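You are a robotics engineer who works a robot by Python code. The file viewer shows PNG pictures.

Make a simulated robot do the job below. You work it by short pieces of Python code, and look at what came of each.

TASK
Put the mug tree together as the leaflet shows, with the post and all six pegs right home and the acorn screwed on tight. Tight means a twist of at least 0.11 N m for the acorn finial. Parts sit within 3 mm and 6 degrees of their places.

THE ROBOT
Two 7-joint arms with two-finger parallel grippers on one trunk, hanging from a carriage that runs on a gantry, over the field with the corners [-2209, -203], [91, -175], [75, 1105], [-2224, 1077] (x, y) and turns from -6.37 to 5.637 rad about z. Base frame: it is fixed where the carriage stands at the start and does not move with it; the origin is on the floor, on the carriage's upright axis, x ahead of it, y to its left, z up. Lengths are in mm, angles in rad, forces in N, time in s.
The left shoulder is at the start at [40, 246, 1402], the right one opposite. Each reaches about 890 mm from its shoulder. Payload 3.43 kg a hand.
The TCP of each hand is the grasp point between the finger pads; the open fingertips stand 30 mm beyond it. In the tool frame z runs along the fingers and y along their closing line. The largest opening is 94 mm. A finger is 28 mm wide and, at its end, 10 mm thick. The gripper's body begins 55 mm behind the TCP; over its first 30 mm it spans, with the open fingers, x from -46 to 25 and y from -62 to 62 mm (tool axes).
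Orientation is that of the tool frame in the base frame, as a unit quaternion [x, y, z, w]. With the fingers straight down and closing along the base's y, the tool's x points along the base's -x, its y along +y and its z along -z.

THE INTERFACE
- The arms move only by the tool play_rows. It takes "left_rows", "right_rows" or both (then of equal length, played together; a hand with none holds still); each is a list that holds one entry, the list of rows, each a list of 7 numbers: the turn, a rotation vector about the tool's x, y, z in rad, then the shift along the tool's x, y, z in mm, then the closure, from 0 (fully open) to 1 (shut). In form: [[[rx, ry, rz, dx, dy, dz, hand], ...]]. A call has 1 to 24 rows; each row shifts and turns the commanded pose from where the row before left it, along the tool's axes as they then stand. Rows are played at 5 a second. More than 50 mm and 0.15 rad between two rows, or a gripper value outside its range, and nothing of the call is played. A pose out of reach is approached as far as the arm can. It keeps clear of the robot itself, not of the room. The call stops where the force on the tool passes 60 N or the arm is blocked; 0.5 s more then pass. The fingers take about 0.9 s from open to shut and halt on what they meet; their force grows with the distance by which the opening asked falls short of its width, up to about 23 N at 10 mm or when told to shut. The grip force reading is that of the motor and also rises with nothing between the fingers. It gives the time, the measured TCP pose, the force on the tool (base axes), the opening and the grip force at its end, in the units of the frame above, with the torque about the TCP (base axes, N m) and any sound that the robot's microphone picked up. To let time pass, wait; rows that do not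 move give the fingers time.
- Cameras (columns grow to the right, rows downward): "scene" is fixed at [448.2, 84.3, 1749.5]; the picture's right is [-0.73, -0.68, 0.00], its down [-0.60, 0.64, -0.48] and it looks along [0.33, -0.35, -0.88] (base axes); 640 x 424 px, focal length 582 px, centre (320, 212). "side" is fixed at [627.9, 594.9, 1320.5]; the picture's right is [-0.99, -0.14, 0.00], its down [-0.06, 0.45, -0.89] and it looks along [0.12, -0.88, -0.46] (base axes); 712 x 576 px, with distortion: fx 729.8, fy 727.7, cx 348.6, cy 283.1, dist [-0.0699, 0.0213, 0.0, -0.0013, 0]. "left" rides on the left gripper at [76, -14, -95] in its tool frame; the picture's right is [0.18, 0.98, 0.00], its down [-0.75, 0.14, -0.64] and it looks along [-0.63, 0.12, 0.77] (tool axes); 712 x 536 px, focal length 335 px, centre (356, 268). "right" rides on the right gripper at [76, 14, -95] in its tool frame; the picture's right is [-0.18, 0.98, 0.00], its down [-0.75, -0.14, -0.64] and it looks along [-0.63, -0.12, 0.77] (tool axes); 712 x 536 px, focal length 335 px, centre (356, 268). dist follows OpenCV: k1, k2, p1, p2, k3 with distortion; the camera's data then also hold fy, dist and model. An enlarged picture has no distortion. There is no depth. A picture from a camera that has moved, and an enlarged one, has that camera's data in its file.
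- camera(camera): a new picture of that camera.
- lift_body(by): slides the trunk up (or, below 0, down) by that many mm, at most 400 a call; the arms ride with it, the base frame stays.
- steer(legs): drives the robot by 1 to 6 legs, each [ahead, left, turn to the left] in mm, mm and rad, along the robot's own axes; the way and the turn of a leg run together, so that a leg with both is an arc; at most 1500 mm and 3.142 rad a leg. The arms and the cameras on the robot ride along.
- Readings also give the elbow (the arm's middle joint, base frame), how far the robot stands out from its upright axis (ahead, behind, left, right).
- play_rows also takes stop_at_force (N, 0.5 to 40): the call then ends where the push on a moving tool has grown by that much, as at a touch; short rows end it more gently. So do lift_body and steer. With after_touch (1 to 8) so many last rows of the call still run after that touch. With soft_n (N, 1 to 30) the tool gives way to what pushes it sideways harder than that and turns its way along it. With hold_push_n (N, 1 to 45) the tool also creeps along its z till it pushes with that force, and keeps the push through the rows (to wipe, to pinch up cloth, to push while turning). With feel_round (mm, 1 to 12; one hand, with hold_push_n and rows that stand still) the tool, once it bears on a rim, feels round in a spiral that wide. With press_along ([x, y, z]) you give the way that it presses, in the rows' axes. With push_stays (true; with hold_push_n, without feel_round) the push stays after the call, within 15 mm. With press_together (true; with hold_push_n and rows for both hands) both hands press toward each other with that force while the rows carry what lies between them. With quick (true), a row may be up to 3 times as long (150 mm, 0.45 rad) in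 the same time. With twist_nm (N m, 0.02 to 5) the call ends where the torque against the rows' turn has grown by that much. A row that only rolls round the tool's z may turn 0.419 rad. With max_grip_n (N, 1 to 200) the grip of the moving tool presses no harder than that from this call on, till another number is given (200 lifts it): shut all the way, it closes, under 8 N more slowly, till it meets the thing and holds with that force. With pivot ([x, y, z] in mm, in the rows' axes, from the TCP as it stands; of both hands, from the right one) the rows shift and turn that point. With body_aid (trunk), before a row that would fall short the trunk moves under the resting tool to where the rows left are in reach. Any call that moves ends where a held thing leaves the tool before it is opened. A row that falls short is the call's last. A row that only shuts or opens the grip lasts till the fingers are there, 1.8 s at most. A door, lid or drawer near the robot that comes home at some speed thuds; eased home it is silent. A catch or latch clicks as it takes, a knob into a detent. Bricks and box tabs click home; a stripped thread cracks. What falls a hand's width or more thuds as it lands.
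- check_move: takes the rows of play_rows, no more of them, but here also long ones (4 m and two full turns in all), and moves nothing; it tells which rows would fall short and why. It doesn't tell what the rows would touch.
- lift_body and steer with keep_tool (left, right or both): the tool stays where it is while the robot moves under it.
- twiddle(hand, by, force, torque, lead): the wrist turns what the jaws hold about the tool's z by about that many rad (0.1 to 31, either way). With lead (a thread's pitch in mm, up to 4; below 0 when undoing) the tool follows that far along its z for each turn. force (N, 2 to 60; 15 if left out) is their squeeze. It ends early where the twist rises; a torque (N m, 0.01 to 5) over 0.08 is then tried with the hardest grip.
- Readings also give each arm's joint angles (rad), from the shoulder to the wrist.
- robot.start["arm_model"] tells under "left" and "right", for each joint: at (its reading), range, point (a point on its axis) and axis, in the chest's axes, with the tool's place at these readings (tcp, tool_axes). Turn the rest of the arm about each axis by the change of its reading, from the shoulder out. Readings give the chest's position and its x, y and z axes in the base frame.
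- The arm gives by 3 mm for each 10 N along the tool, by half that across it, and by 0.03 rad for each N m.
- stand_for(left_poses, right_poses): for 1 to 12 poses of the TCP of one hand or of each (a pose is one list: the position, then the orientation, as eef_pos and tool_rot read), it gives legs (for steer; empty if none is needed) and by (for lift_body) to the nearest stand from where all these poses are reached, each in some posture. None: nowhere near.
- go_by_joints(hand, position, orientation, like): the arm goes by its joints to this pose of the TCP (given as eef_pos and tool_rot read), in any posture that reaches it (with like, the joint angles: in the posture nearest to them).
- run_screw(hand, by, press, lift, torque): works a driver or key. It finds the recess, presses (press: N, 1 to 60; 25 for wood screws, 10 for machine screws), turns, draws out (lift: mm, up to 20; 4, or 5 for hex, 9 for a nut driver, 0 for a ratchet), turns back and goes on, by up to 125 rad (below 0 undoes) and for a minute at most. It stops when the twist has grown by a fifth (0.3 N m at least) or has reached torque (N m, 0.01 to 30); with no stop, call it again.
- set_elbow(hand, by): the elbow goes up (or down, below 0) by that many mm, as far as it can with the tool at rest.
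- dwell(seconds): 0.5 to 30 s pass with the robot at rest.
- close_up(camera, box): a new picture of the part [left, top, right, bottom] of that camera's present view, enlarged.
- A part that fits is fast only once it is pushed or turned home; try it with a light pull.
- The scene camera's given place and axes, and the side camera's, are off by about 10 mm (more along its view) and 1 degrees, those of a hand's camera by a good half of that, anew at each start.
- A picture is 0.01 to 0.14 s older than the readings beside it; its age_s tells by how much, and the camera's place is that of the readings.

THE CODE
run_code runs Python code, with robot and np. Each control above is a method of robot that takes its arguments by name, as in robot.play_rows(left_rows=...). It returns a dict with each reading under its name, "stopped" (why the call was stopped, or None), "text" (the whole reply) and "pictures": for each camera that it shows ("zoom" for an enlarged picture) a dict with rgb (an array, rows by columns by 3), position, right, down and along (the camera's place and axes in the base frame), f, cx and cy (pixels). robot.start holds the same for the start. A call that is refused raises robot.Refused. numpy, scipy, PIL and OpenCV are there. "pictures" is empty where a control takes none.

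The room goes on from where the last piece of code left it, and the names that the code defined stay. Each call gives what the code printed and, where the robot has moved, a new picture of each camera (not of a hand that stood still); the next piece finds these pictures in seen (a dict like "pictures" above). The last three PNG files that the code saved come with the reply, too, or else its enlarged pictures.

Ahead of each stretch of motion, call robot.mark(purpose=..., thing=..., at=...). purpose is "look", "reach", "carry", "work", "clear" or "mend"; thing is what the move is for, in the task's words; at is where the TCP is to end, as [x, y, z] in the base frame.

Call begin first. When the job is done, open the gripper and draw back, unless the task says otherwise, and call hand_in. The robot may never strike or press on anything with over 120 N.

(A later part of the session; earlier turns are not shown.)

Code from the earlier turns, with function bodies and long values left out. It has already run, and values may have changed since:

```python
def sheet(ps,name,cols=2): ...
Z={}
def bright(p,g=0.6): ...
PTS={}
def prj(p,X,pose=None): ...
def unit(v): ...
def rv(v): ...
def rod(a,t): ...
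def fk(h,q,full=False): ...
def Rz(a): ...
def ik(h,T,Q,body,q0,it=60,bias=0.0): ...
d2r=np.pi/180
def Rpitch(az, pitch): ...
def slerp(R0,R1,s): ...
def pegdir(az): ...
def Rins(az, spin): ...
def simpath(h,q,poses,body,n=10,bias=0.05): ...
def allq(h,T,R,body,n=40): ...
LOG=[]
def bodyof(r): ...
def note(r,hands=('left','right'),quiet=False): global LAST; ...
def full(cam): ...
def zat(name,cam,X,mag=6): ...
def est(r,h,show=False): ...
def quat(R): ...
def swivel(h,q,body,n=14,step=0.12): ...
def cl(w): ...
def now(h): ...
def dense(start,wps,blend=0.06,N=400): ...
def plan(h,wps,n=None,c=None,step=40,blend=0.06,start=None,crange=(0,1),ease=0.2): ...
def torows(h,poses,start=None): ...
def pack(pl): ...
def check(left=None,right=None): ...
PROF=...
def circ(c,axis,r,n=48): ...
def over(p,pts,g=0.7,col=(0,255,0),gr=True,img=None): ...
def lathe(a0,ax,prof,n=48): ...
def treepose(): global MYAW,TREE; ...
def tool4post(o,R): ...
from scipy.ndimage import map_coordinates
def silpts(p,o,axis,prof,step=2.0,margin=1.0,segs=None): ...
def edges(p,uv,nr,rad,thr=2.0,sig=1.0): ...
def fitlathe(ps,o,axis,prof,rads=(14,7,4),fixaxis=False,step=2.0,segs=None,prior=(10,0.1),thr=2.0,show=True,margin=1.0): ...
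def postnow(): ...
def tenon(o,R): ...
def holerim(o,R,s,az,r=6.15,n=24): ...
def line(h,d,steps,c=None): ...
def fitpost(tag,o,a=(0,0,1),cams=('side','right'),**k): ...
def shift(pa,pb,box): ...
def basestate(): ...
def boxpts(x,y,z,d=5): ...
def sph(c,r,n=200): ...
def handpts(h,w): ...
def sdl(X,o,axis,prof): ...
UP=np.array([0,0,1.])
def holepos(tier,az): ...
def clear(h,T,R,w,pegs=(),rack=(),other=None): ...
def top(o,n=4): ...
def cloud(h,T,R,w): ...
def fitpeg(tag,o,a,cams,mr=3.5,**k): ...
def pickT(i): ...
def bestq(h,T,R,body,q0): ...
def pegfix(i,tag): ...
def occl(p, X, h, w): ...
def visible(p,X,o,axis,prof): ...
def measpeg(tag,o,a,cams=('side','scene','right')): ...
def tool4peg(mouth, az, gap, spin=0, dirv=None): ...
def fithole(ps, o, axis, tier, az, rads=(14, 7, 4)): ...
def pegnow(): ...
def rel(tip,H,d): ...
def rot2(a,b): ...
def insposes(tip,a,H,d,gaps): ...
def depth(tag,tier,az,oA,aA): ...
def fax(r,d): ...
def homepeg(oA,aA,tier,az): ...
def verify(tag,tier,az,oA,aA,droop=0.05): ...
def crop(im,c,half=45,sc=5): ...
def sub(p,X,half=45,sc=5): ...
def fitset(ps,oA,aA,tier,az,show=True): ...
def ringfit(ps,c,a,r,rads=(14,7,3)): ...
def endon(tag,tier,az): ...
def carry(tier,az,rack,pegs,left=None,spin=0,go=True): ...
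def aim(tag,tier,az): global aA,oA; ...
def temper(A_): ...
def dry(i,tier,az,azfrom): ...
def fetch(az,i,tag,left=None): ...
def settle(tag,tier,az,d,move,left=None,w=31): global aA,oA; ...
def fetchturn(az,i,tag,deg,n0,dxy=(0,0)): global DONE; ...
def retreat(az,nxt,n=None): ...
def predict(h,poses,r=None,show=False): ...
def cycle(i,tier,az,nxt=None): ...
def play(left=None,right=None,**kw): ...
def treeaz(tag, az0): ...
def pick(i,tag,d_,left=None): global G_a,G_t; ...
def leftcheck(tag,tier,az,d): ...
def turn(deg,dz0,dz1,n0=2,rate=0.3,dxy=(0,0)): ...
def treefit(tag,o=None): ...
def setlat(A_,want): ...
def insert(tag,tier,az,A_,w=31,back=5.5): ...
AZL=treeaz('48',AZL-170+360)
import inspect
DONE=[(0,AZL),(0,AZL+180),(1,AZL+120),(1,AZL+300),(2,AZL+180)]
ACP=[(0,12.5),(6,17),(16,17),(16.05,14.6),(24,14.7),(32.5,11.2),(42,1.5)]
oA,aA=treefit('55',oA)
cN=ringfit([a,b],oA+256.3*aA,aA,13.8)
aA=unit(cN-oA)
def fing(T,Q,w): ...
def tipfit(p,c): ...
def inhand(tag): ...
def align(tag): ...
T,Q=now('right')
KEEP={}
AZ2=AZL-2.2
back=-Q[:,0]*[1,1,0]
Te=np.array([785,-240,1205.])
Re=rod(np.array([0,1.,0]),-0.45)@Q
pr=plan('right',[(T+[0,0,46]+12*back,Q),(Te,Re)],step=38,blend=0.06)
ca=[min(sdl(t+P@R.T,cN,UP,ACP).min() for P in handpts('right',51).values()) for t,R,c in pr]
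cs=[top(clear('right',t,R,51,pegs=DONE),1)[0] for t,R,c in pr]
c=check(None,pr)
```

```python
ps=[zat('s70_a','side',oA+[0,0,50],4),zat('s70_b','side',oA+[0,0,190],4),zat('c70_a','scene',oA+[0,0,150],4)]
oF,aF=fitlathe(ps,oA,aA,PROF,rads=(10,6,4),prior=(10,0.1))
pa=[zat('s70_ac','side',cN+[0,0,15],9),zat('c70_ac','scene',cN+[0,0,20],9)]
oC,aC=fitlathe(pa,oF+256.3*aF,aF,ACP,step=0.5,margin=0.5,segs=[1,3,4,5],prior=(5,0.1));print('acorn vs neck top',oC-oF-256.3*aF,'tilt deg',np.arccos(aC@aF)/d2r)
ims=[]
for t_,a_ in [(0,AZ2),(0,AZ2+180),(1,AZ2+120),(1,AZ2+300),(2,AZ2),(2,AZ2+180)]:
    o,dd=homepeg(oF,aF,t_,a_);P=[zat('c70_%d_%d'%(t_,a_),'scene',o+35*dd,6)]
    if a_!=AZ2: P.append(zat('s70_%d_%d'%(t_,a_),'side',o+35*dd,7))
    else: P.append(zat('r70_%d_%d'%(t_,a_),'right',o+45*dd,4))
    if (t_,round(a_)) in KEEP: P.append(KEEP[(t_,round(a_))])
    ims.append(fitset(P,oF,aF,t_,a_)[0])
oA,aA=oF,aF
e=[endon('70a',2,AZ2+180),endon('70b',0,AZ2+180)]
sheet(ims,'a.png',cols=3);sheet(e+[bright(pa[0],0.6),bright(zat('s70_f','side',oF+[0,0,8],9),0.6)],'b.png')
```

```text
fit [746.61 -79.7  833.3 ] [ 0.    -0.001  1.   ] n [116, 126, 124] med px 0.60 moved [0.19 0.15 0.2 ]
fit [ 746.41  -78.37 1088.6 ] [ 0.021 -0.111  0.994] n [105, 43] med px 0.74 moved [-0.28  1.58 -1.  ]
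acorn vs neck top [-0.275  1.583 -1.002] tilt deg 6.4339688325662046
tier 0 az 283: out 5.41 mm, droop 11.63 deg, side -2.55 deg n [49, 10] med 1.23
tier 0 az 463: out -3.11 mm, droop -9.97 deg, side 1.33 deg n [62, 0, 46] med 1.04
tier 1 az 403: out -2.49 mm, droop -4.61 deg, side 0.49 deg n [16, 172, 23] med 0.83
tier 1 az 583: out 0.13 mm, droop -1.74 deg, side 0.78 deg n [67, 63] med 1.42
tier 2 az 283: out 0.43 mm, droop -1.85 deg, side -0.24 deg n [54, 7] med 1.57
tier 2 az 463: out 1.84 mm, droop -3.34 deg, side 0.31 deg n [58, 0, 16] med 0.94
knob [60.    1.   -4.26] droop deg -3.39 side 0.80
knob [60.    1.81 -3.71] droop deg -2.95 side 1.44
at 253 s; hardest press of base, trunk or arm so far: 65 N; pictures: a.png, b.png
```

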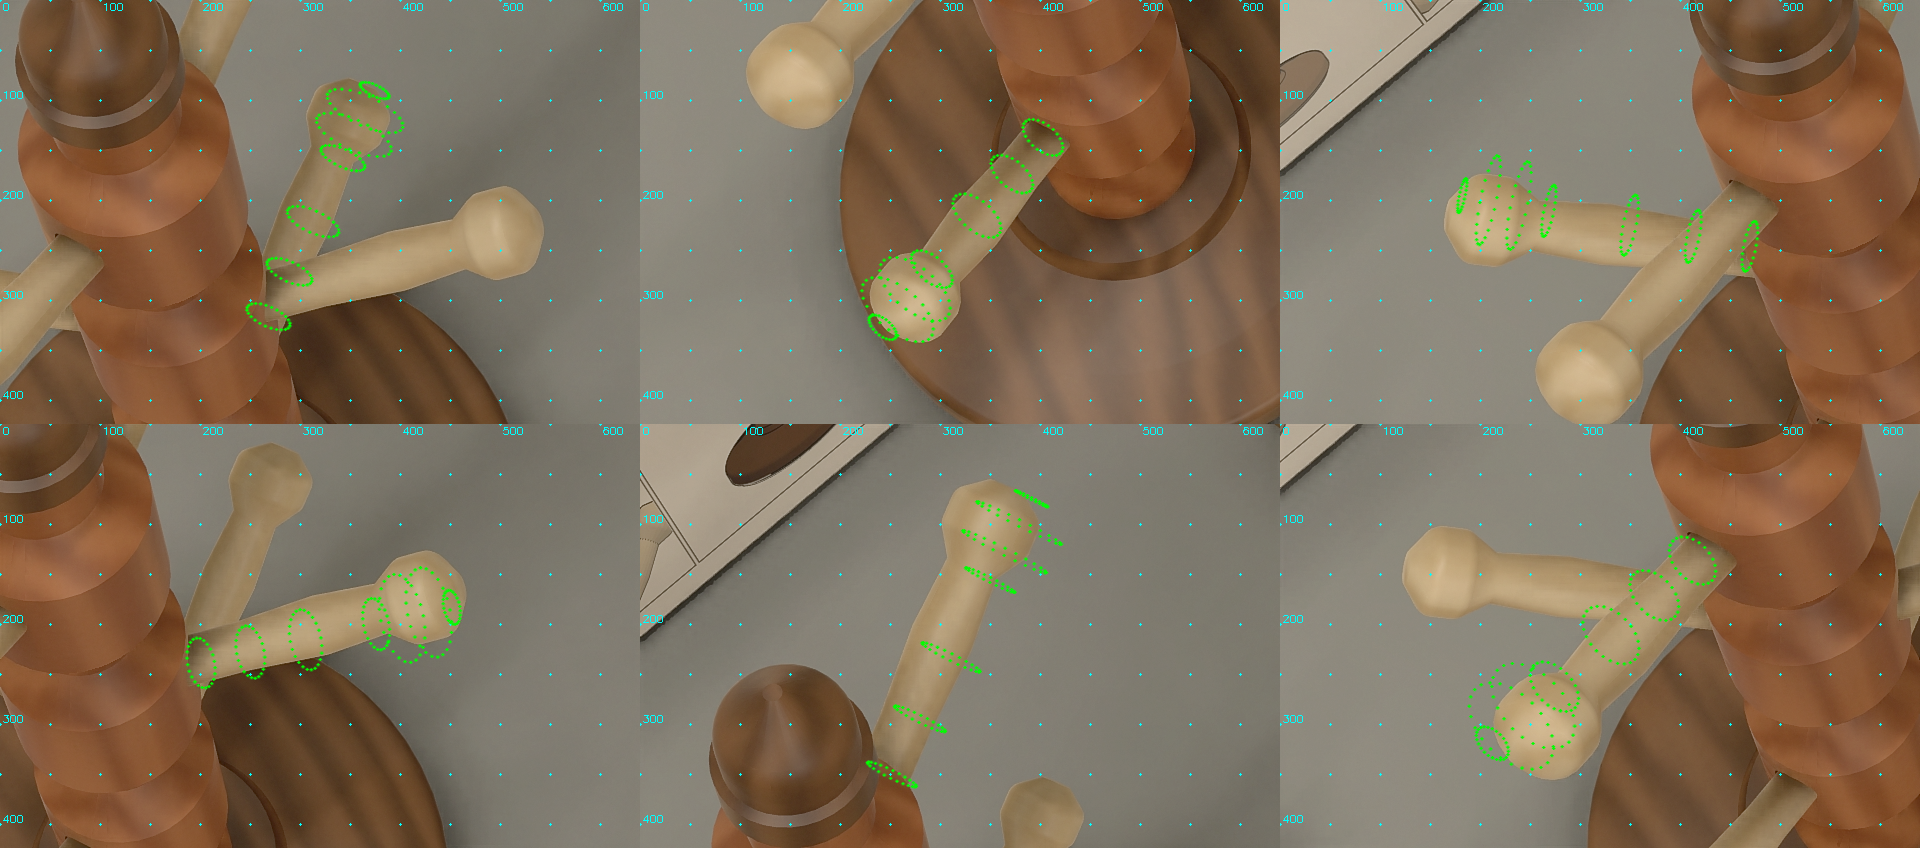

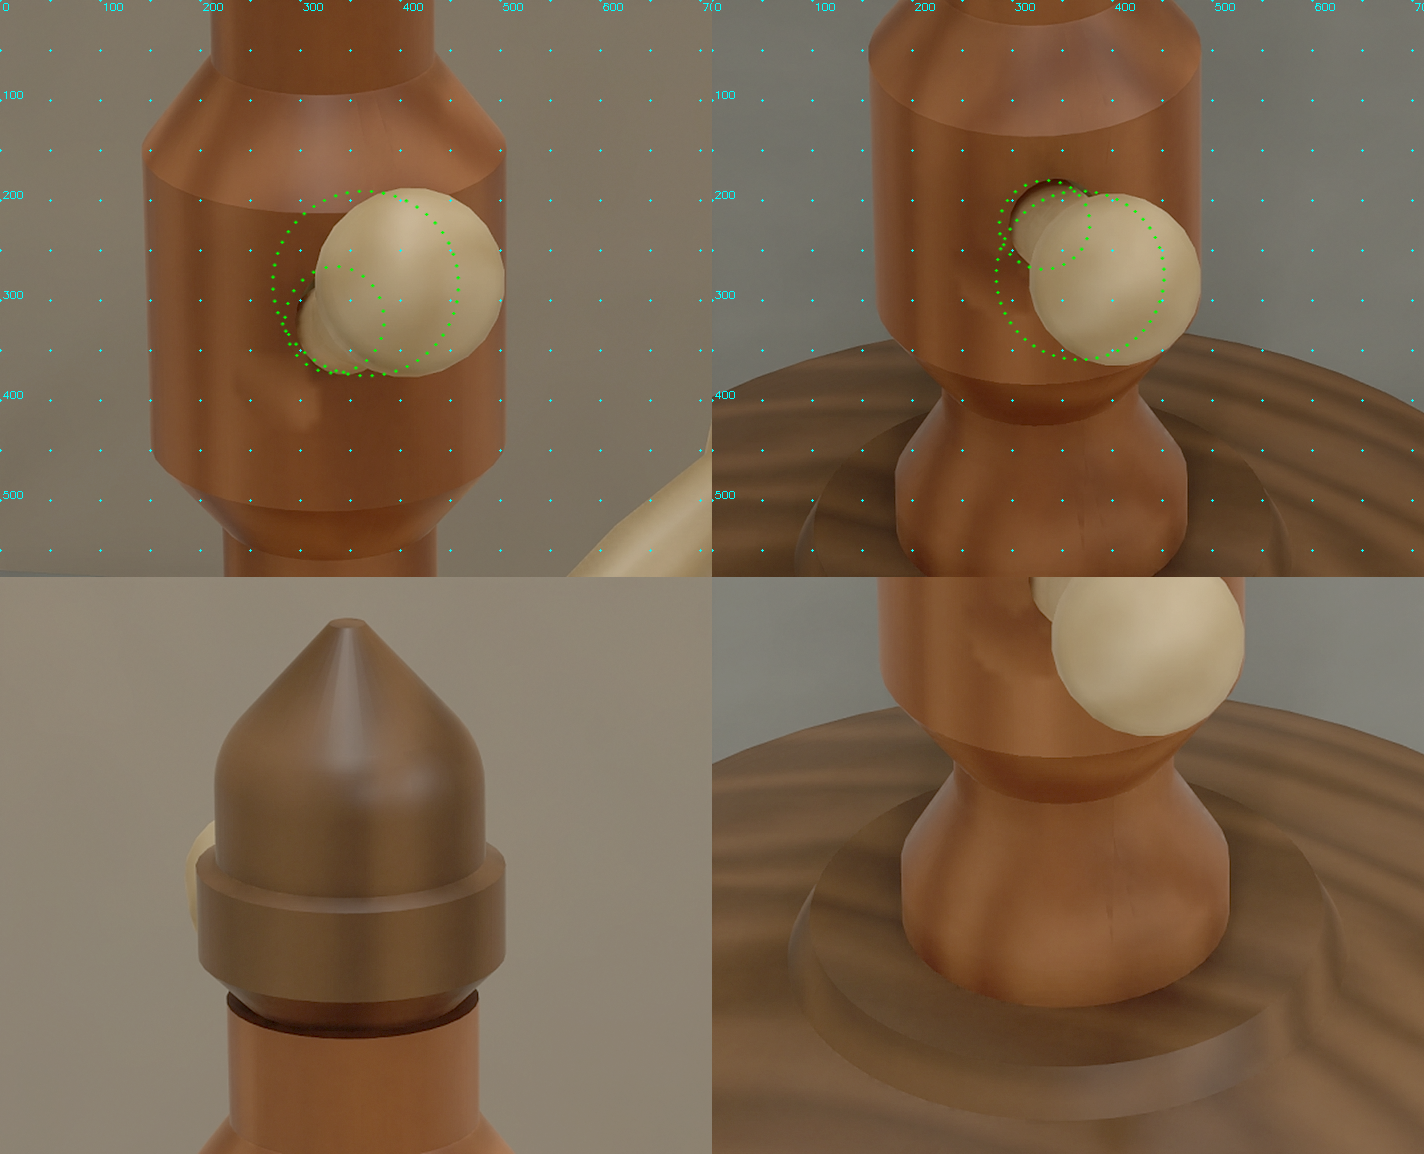

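```python
AZ2=AZL+2.0
KEEP={(2,round(AZ2+180)):Z['r66_p2'],(1,round(AZ2+120)):Z['r66_p1'],(0,round(AZ2+180)):Z['r66_p0']}
oF=np.array([746.5,-79.7,833.15]);aF=unit(np.array([0,0.001,1.]));oA,aA=oF,aF
ims=[]
for t_,a_ in [(0,AZ2),(0,AZ2+180),(1,AZ2+120),(1,AZ2+300),(2,AZ2),(2,AZ2+180)]:
    o,dd=homepeg(oF,aF,t_,a_);P=[zat('c71_%d_%d'%(t_,a_),'scene',o+35*dd,6)]
    if t_==1: P.append(zat('s71_%d_%d'%(t_,a_),'side',o+35*dd,7))
    if a_==AZ2: P.append(zat('r71_%d_%d'%(t_,a_),'right',o+45*dd,4))
    if (t_,round(a_)) in KEEP: P.append(KEEP[(t_,round(a_))])
    ims.append(fitset(P,oF,aF,t_,a_)[0])
e=[endon('71a',2,AZ2+180),endon('71b',0,AZ2+180)]
top_=oF+256.1*aF
ct=ringfit(pa,top_+42*aF,aF,1.8,rads=(8,5,3));cb=ringfit(pa,top_+16*aF,aF,17,rads=(8,5,3));print('acorn tip',ct-top_,'band',cb-top_)
# base yaw: unwrap the grain of its sloping top, before and after
def unwrap(p,o):
    az=np.arange(20,180,0.25)*d2r;rr=np.arange(42,76,1.0);A,R_=np.meshgrid(az,rr);X=o+np.stack([R_*np.cos(A),R_*np.sin(A),np.interp(R_,[36,80],[-8,-20])],-1)
    uv=prj(p,X.reshape(-1,3))-0.5;g=np.asarray(p['rgb']).astype(float).mean(2);v=map_coordinates(g,[uv[:,1],uv[:,0]],order=1,cval=np.nan).reshape(A.shape);return v
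u0=unwrap(Z['s55_a'],oF);u1=unwrap(Z['s70_a'],oF);sc=[]
for k in range(-24,25):
    a=u0[:,30:-30];b=np.roll(u1,-k,1)[:,30:-30];m=np.isfinite(a)&np.isfinite(b);sc.append(np.corrcoef(a[m],b[m])[0,1])
print('base turned by deg',(np.argmax(sc)-24)*0.25,max(sc))
sheet(ims,'a.png',cols=3);sheet(e+[over(p,[circ(ct,aF,1.8),circ(cb,aF,17)]) for p in pa],'b.png')
```

```text
tier 0 az 287: out 1.36 mm, droop -2.87 deg, side -0.17 deg n [148, 74] med 0.43
tier 0 az 467: out 1.68 mm, droop -2.45 deg, side 0.44 deg n [180, 177] med 0.43
tier 1 az 407: out 1.10 mm, droop -3.28 deg, side 0.05 deg n [148, 180, 159] med 0.51
tier 1 az 587: out 1.20 mm, droop -3.58 deg, side 0.66 deg n [186, 177] med 0.52
tier 2 az 287: out 1.77 mm, droop -2.68 deg, side 0.00 deg n [180, 79] med 0.62
tier 2 az 467: out 1.28 mm, droop -2.50 deg, side 0.30 deg n [167, 177] med 0.67
knob [60.    0.38 -3.67] droop deg -2.92 side 0.30
knob [60.    0.54 -4.41] droop deg -3.51 side 0.43
acorn tip [ 0.244 -0.674 41.704] band [-0.663 -0.014 16.708]
base turned by deg 0.0 0.9083417164909291
at 253 s; hardest press of base, trunk or arm so far: 65 N; pictures: a.png, b.png
```

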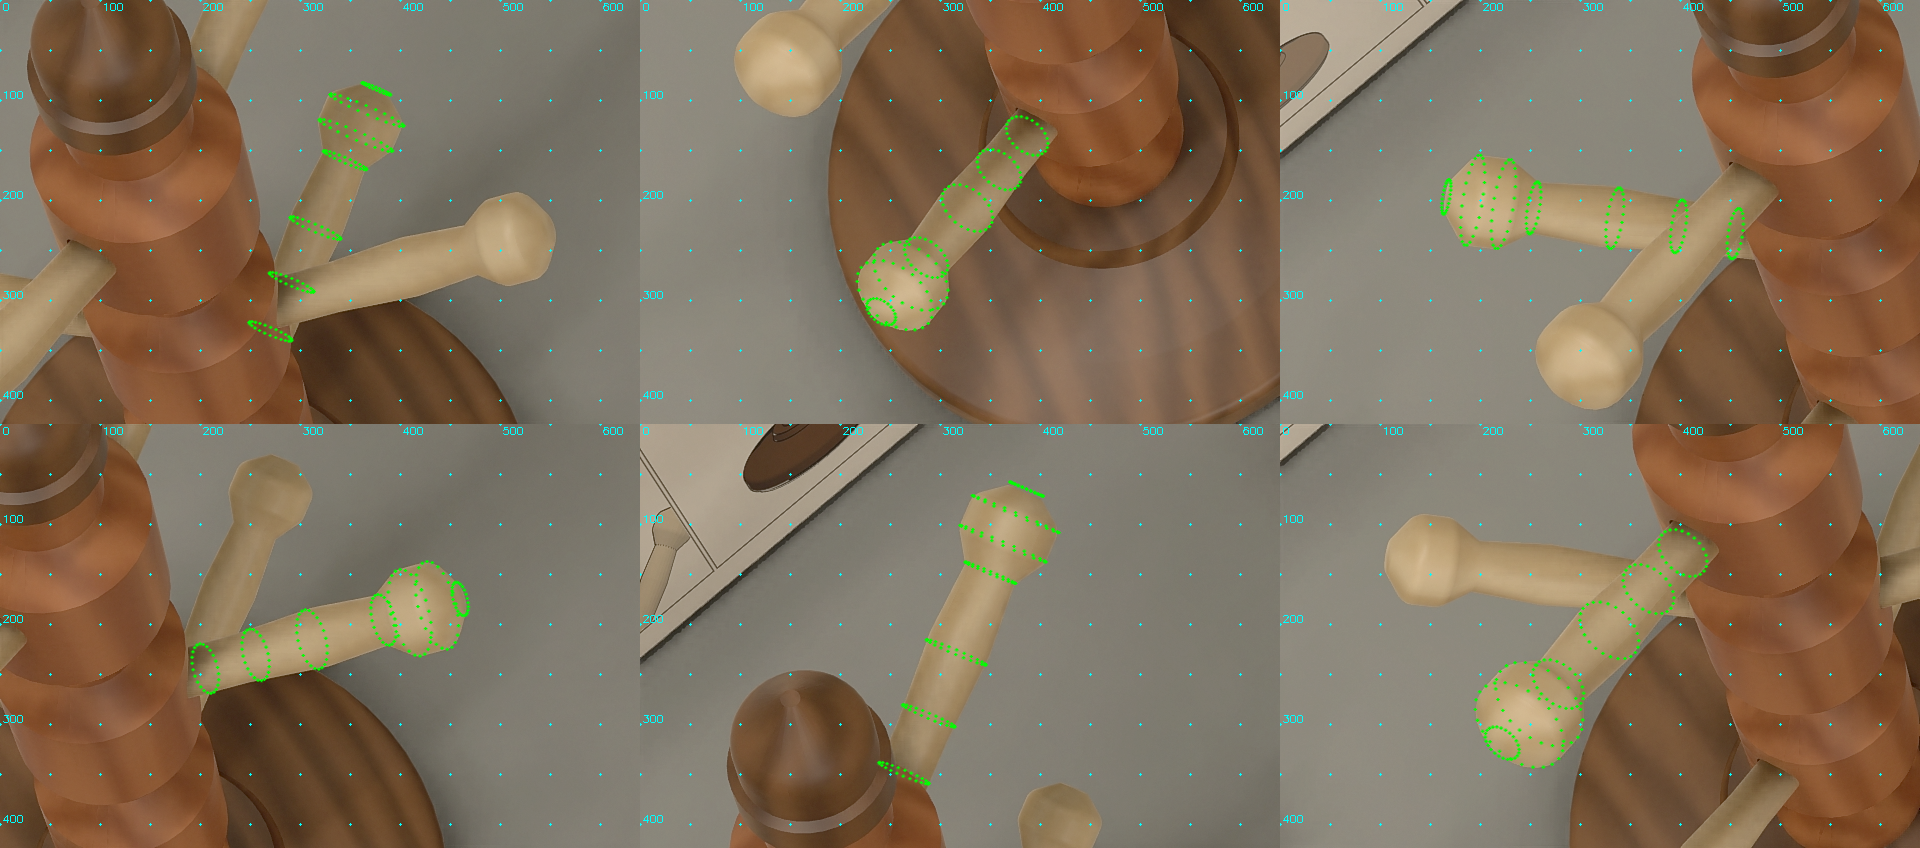

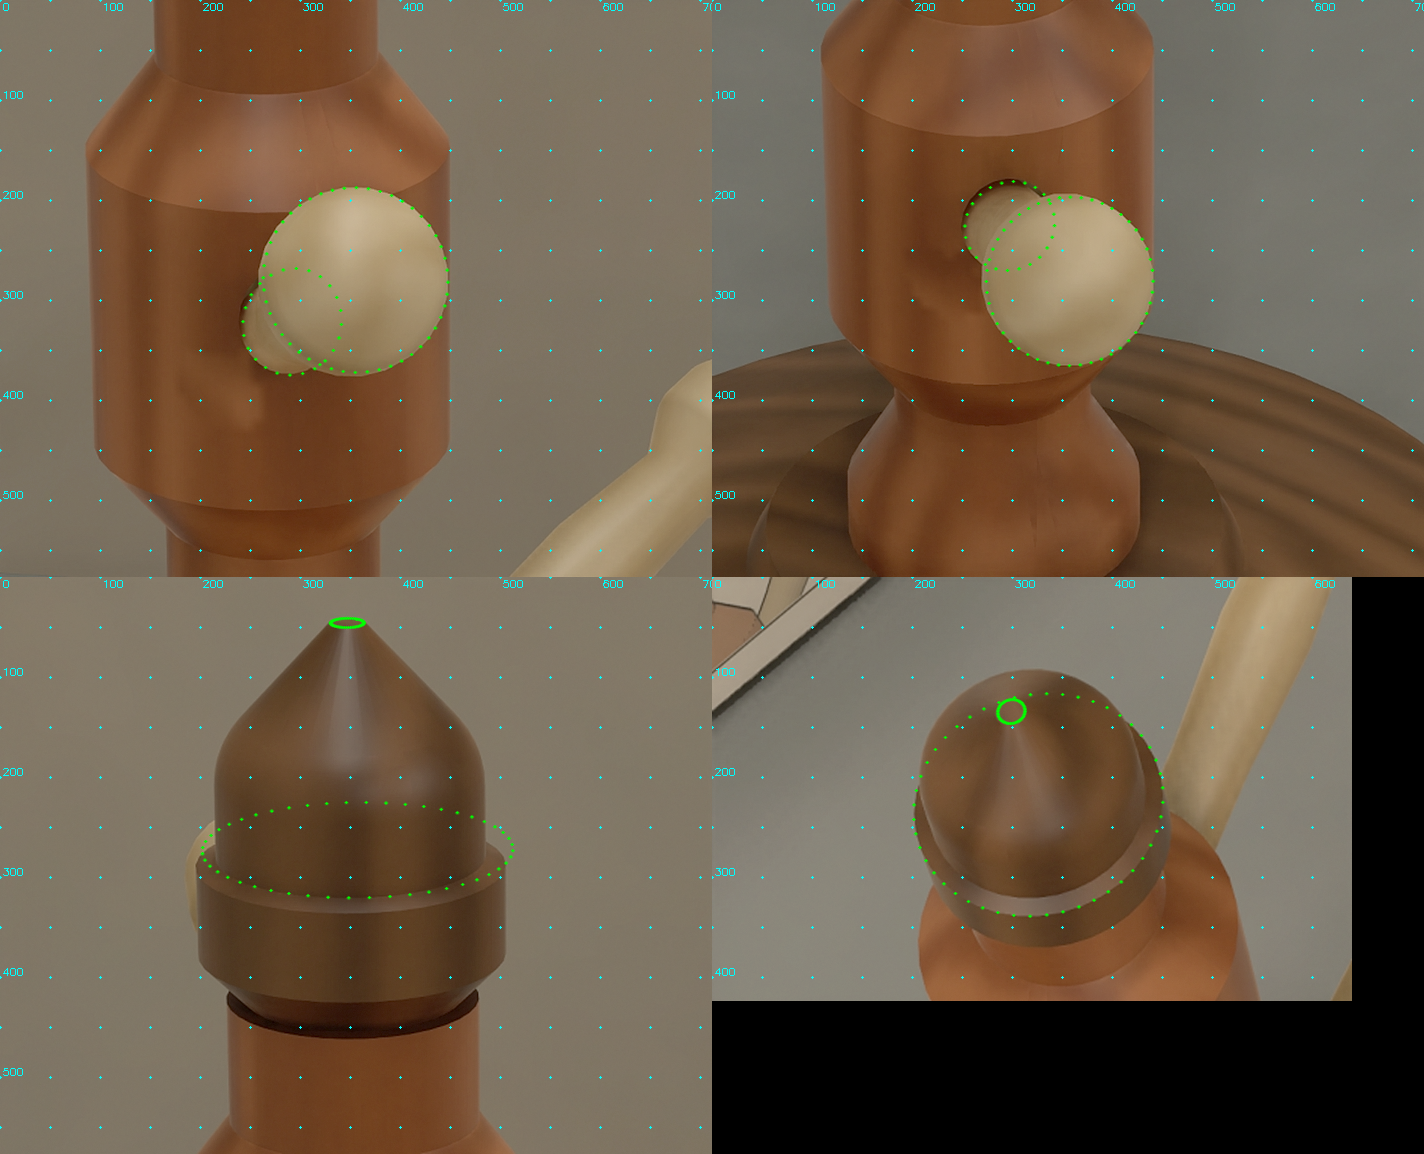

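```python
print([k for k in Z][:140])
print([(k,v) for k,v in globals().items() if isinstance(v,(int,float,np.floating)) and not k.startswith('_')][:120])
print({k:np.round(v,2) for k,v in PTS.items()})
```

```text
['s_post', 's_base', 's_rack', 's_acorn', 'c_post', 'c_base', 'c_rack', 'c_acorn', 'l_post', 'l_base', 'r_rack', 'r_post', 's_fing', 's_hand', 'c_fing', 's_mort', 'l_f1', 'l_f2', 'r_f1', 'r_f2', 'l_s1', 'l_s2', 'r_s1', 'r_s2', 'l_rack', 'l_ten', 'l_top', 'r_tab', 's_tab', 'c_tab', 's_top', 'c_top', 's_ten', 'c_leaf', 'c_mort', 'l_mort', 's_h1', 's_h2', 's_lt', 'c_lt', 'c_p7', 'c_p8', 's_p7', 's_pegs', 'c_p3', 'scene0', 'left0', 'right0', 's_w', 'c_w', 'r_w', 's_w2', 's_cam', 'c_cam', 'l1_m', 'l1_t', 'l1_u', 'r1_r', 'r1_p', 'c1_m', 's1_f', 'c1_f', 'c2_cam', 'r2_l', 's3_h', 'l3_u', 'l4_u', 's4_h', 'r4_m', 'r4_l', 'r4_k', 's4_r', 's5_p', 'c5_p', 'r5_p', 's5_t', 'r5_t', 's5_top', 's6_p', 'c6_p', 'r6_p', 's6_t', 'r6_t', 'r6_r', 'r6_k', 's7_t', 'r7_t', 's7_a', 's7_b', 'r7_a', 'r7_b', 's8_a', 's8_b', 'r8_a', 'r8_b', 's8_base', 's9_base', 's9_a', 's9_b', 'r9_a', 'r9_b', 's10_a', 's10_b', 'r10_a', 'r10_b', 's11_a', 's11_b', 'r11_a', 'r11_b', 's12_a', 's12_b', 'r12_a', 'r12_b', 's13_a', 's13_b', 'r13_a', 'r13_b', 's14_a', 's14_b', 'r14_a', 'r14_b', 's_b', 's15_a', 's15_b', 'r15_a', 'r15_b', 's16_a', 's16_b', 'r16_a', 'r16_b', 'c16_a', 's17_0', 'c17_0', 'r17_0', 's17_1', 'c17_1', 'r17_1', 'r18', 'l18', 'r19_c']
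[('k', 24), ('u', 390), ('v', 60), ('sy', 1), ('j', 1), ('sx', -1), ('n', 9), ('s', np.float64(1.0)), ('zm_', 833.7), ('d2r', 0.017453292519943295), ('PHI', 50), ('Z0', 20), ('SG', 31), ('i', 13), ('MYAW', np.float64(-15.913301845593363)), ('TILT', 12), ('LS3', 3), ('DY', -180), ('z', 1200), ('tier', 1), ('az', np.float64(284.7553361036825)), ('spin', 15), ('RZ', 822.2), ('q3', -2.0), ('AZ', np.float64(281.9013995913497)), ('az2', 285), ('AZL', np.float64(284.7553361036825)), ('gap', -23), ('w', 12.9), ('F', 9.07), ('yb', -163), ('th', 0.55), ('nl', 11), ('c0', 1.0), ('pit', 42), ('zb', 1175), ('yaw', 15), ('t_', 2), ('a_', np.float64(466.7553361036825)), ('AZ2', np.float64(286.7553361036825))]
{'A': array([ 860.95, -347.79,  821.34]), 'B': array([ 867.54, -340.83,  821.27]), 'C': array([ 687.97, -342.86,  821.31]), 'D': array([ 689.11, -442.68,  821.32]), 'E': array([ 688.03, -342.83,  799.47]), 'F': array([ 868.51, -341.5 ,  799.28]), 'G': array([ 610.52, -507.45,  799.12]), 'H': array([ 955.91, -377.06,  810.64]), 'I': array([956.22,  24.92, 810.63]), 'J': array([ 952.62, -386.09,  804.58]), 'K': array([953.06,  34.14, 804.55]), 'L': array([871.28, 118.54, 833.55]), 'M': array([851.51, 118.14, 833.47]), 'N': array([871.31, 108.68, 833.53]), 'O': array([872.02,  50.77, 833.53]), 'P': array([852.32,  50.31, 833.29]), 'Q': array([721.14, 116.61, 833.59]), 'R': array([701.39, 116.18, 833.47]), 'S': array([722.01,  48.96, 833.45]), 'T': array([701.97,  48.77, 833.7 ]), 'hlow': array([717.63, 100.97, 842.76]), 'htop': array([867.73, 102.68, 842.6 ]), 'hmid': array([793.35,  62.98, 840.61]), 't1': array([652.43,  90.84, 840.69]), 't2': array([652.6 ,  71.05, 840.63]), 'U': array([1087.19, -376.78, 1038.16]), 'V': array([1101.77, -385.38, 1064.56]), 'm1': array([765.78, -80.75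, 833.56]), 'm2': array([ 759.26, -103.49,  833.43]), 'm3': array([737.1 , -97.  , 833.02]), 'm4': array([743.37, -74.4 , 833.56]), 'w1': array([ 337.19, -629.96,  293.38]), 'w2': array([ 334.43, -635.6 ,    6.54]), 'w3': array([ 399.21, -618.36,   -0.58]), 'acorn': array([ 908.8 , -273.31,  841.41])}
at 253 s; hardest press of base, trunk or arm so far: 65 N; pictures: none, as the robot has not moved
```

```python
def sq(x,w): 
    c=np.array([x,81.0,830.8]);k=[[0,-1,-1],[0,1,-1],[0,1,1],[0,-1,1],[0,-1,-1]];return np.vstack([np.linspace(c+np.array(a)*w/2,c+np.array(b)*w/2,12) for a,b in zip(k,k[1:])])
print(Z['l1_t']['cam'],Z['l1_t']['st'])
a=over(Z['l1_t'],[sq(654.5,22),sq(670,22)]);b=over(Z['s_ten'],[sq(654.5,22),sq(670,22)])
n1=robot.camera(camera='scene')['pictures']['scene']['rgb'];n2=robot.camera(camera='side')['pictures']['side']['rgb']
bl=lambda x,y:((np.asarray(x).astype(float)+np.asarray(y))/2).astype(np.uint8)
sheet([a,b,bl(n1,robot.start['pictures']['scene']['rgb']),bl(n2,robot.start['pictures']['side']['rgb'])],'a.png')
```

```text
left {'left': 1, 'right': 1}
at 253 s; hardest press of base, trunk or arm so far: 65 N; pictures: a.png
```

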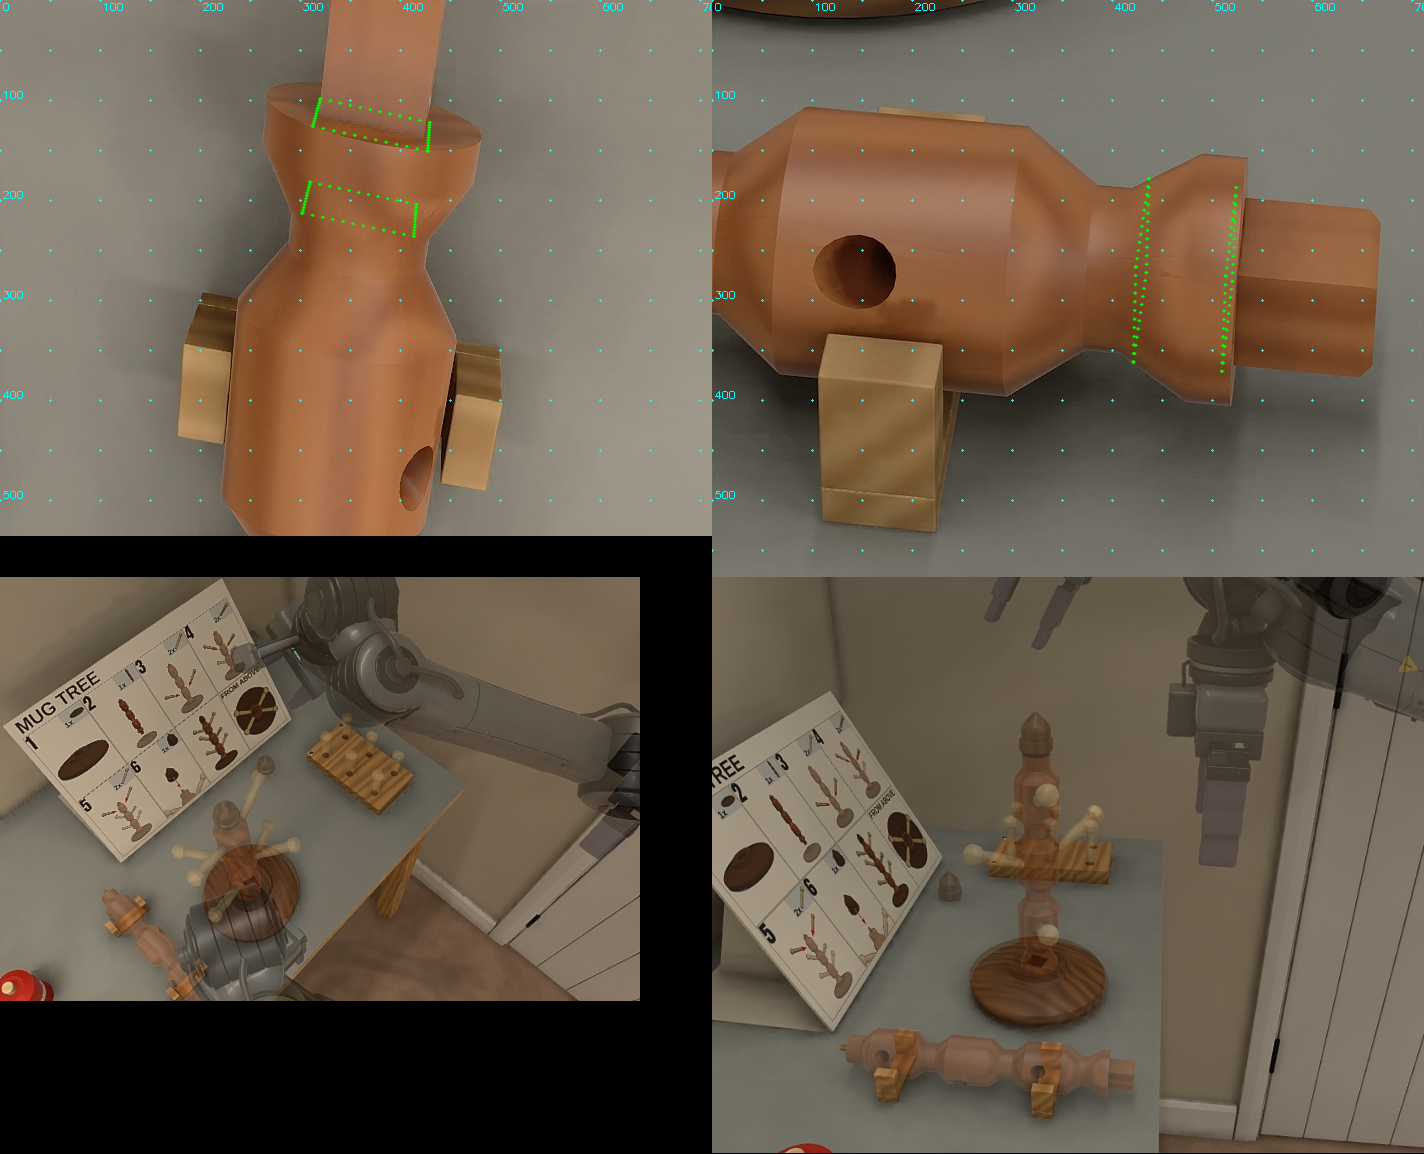

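Request:
hand_in()

```text
Handed in.
```

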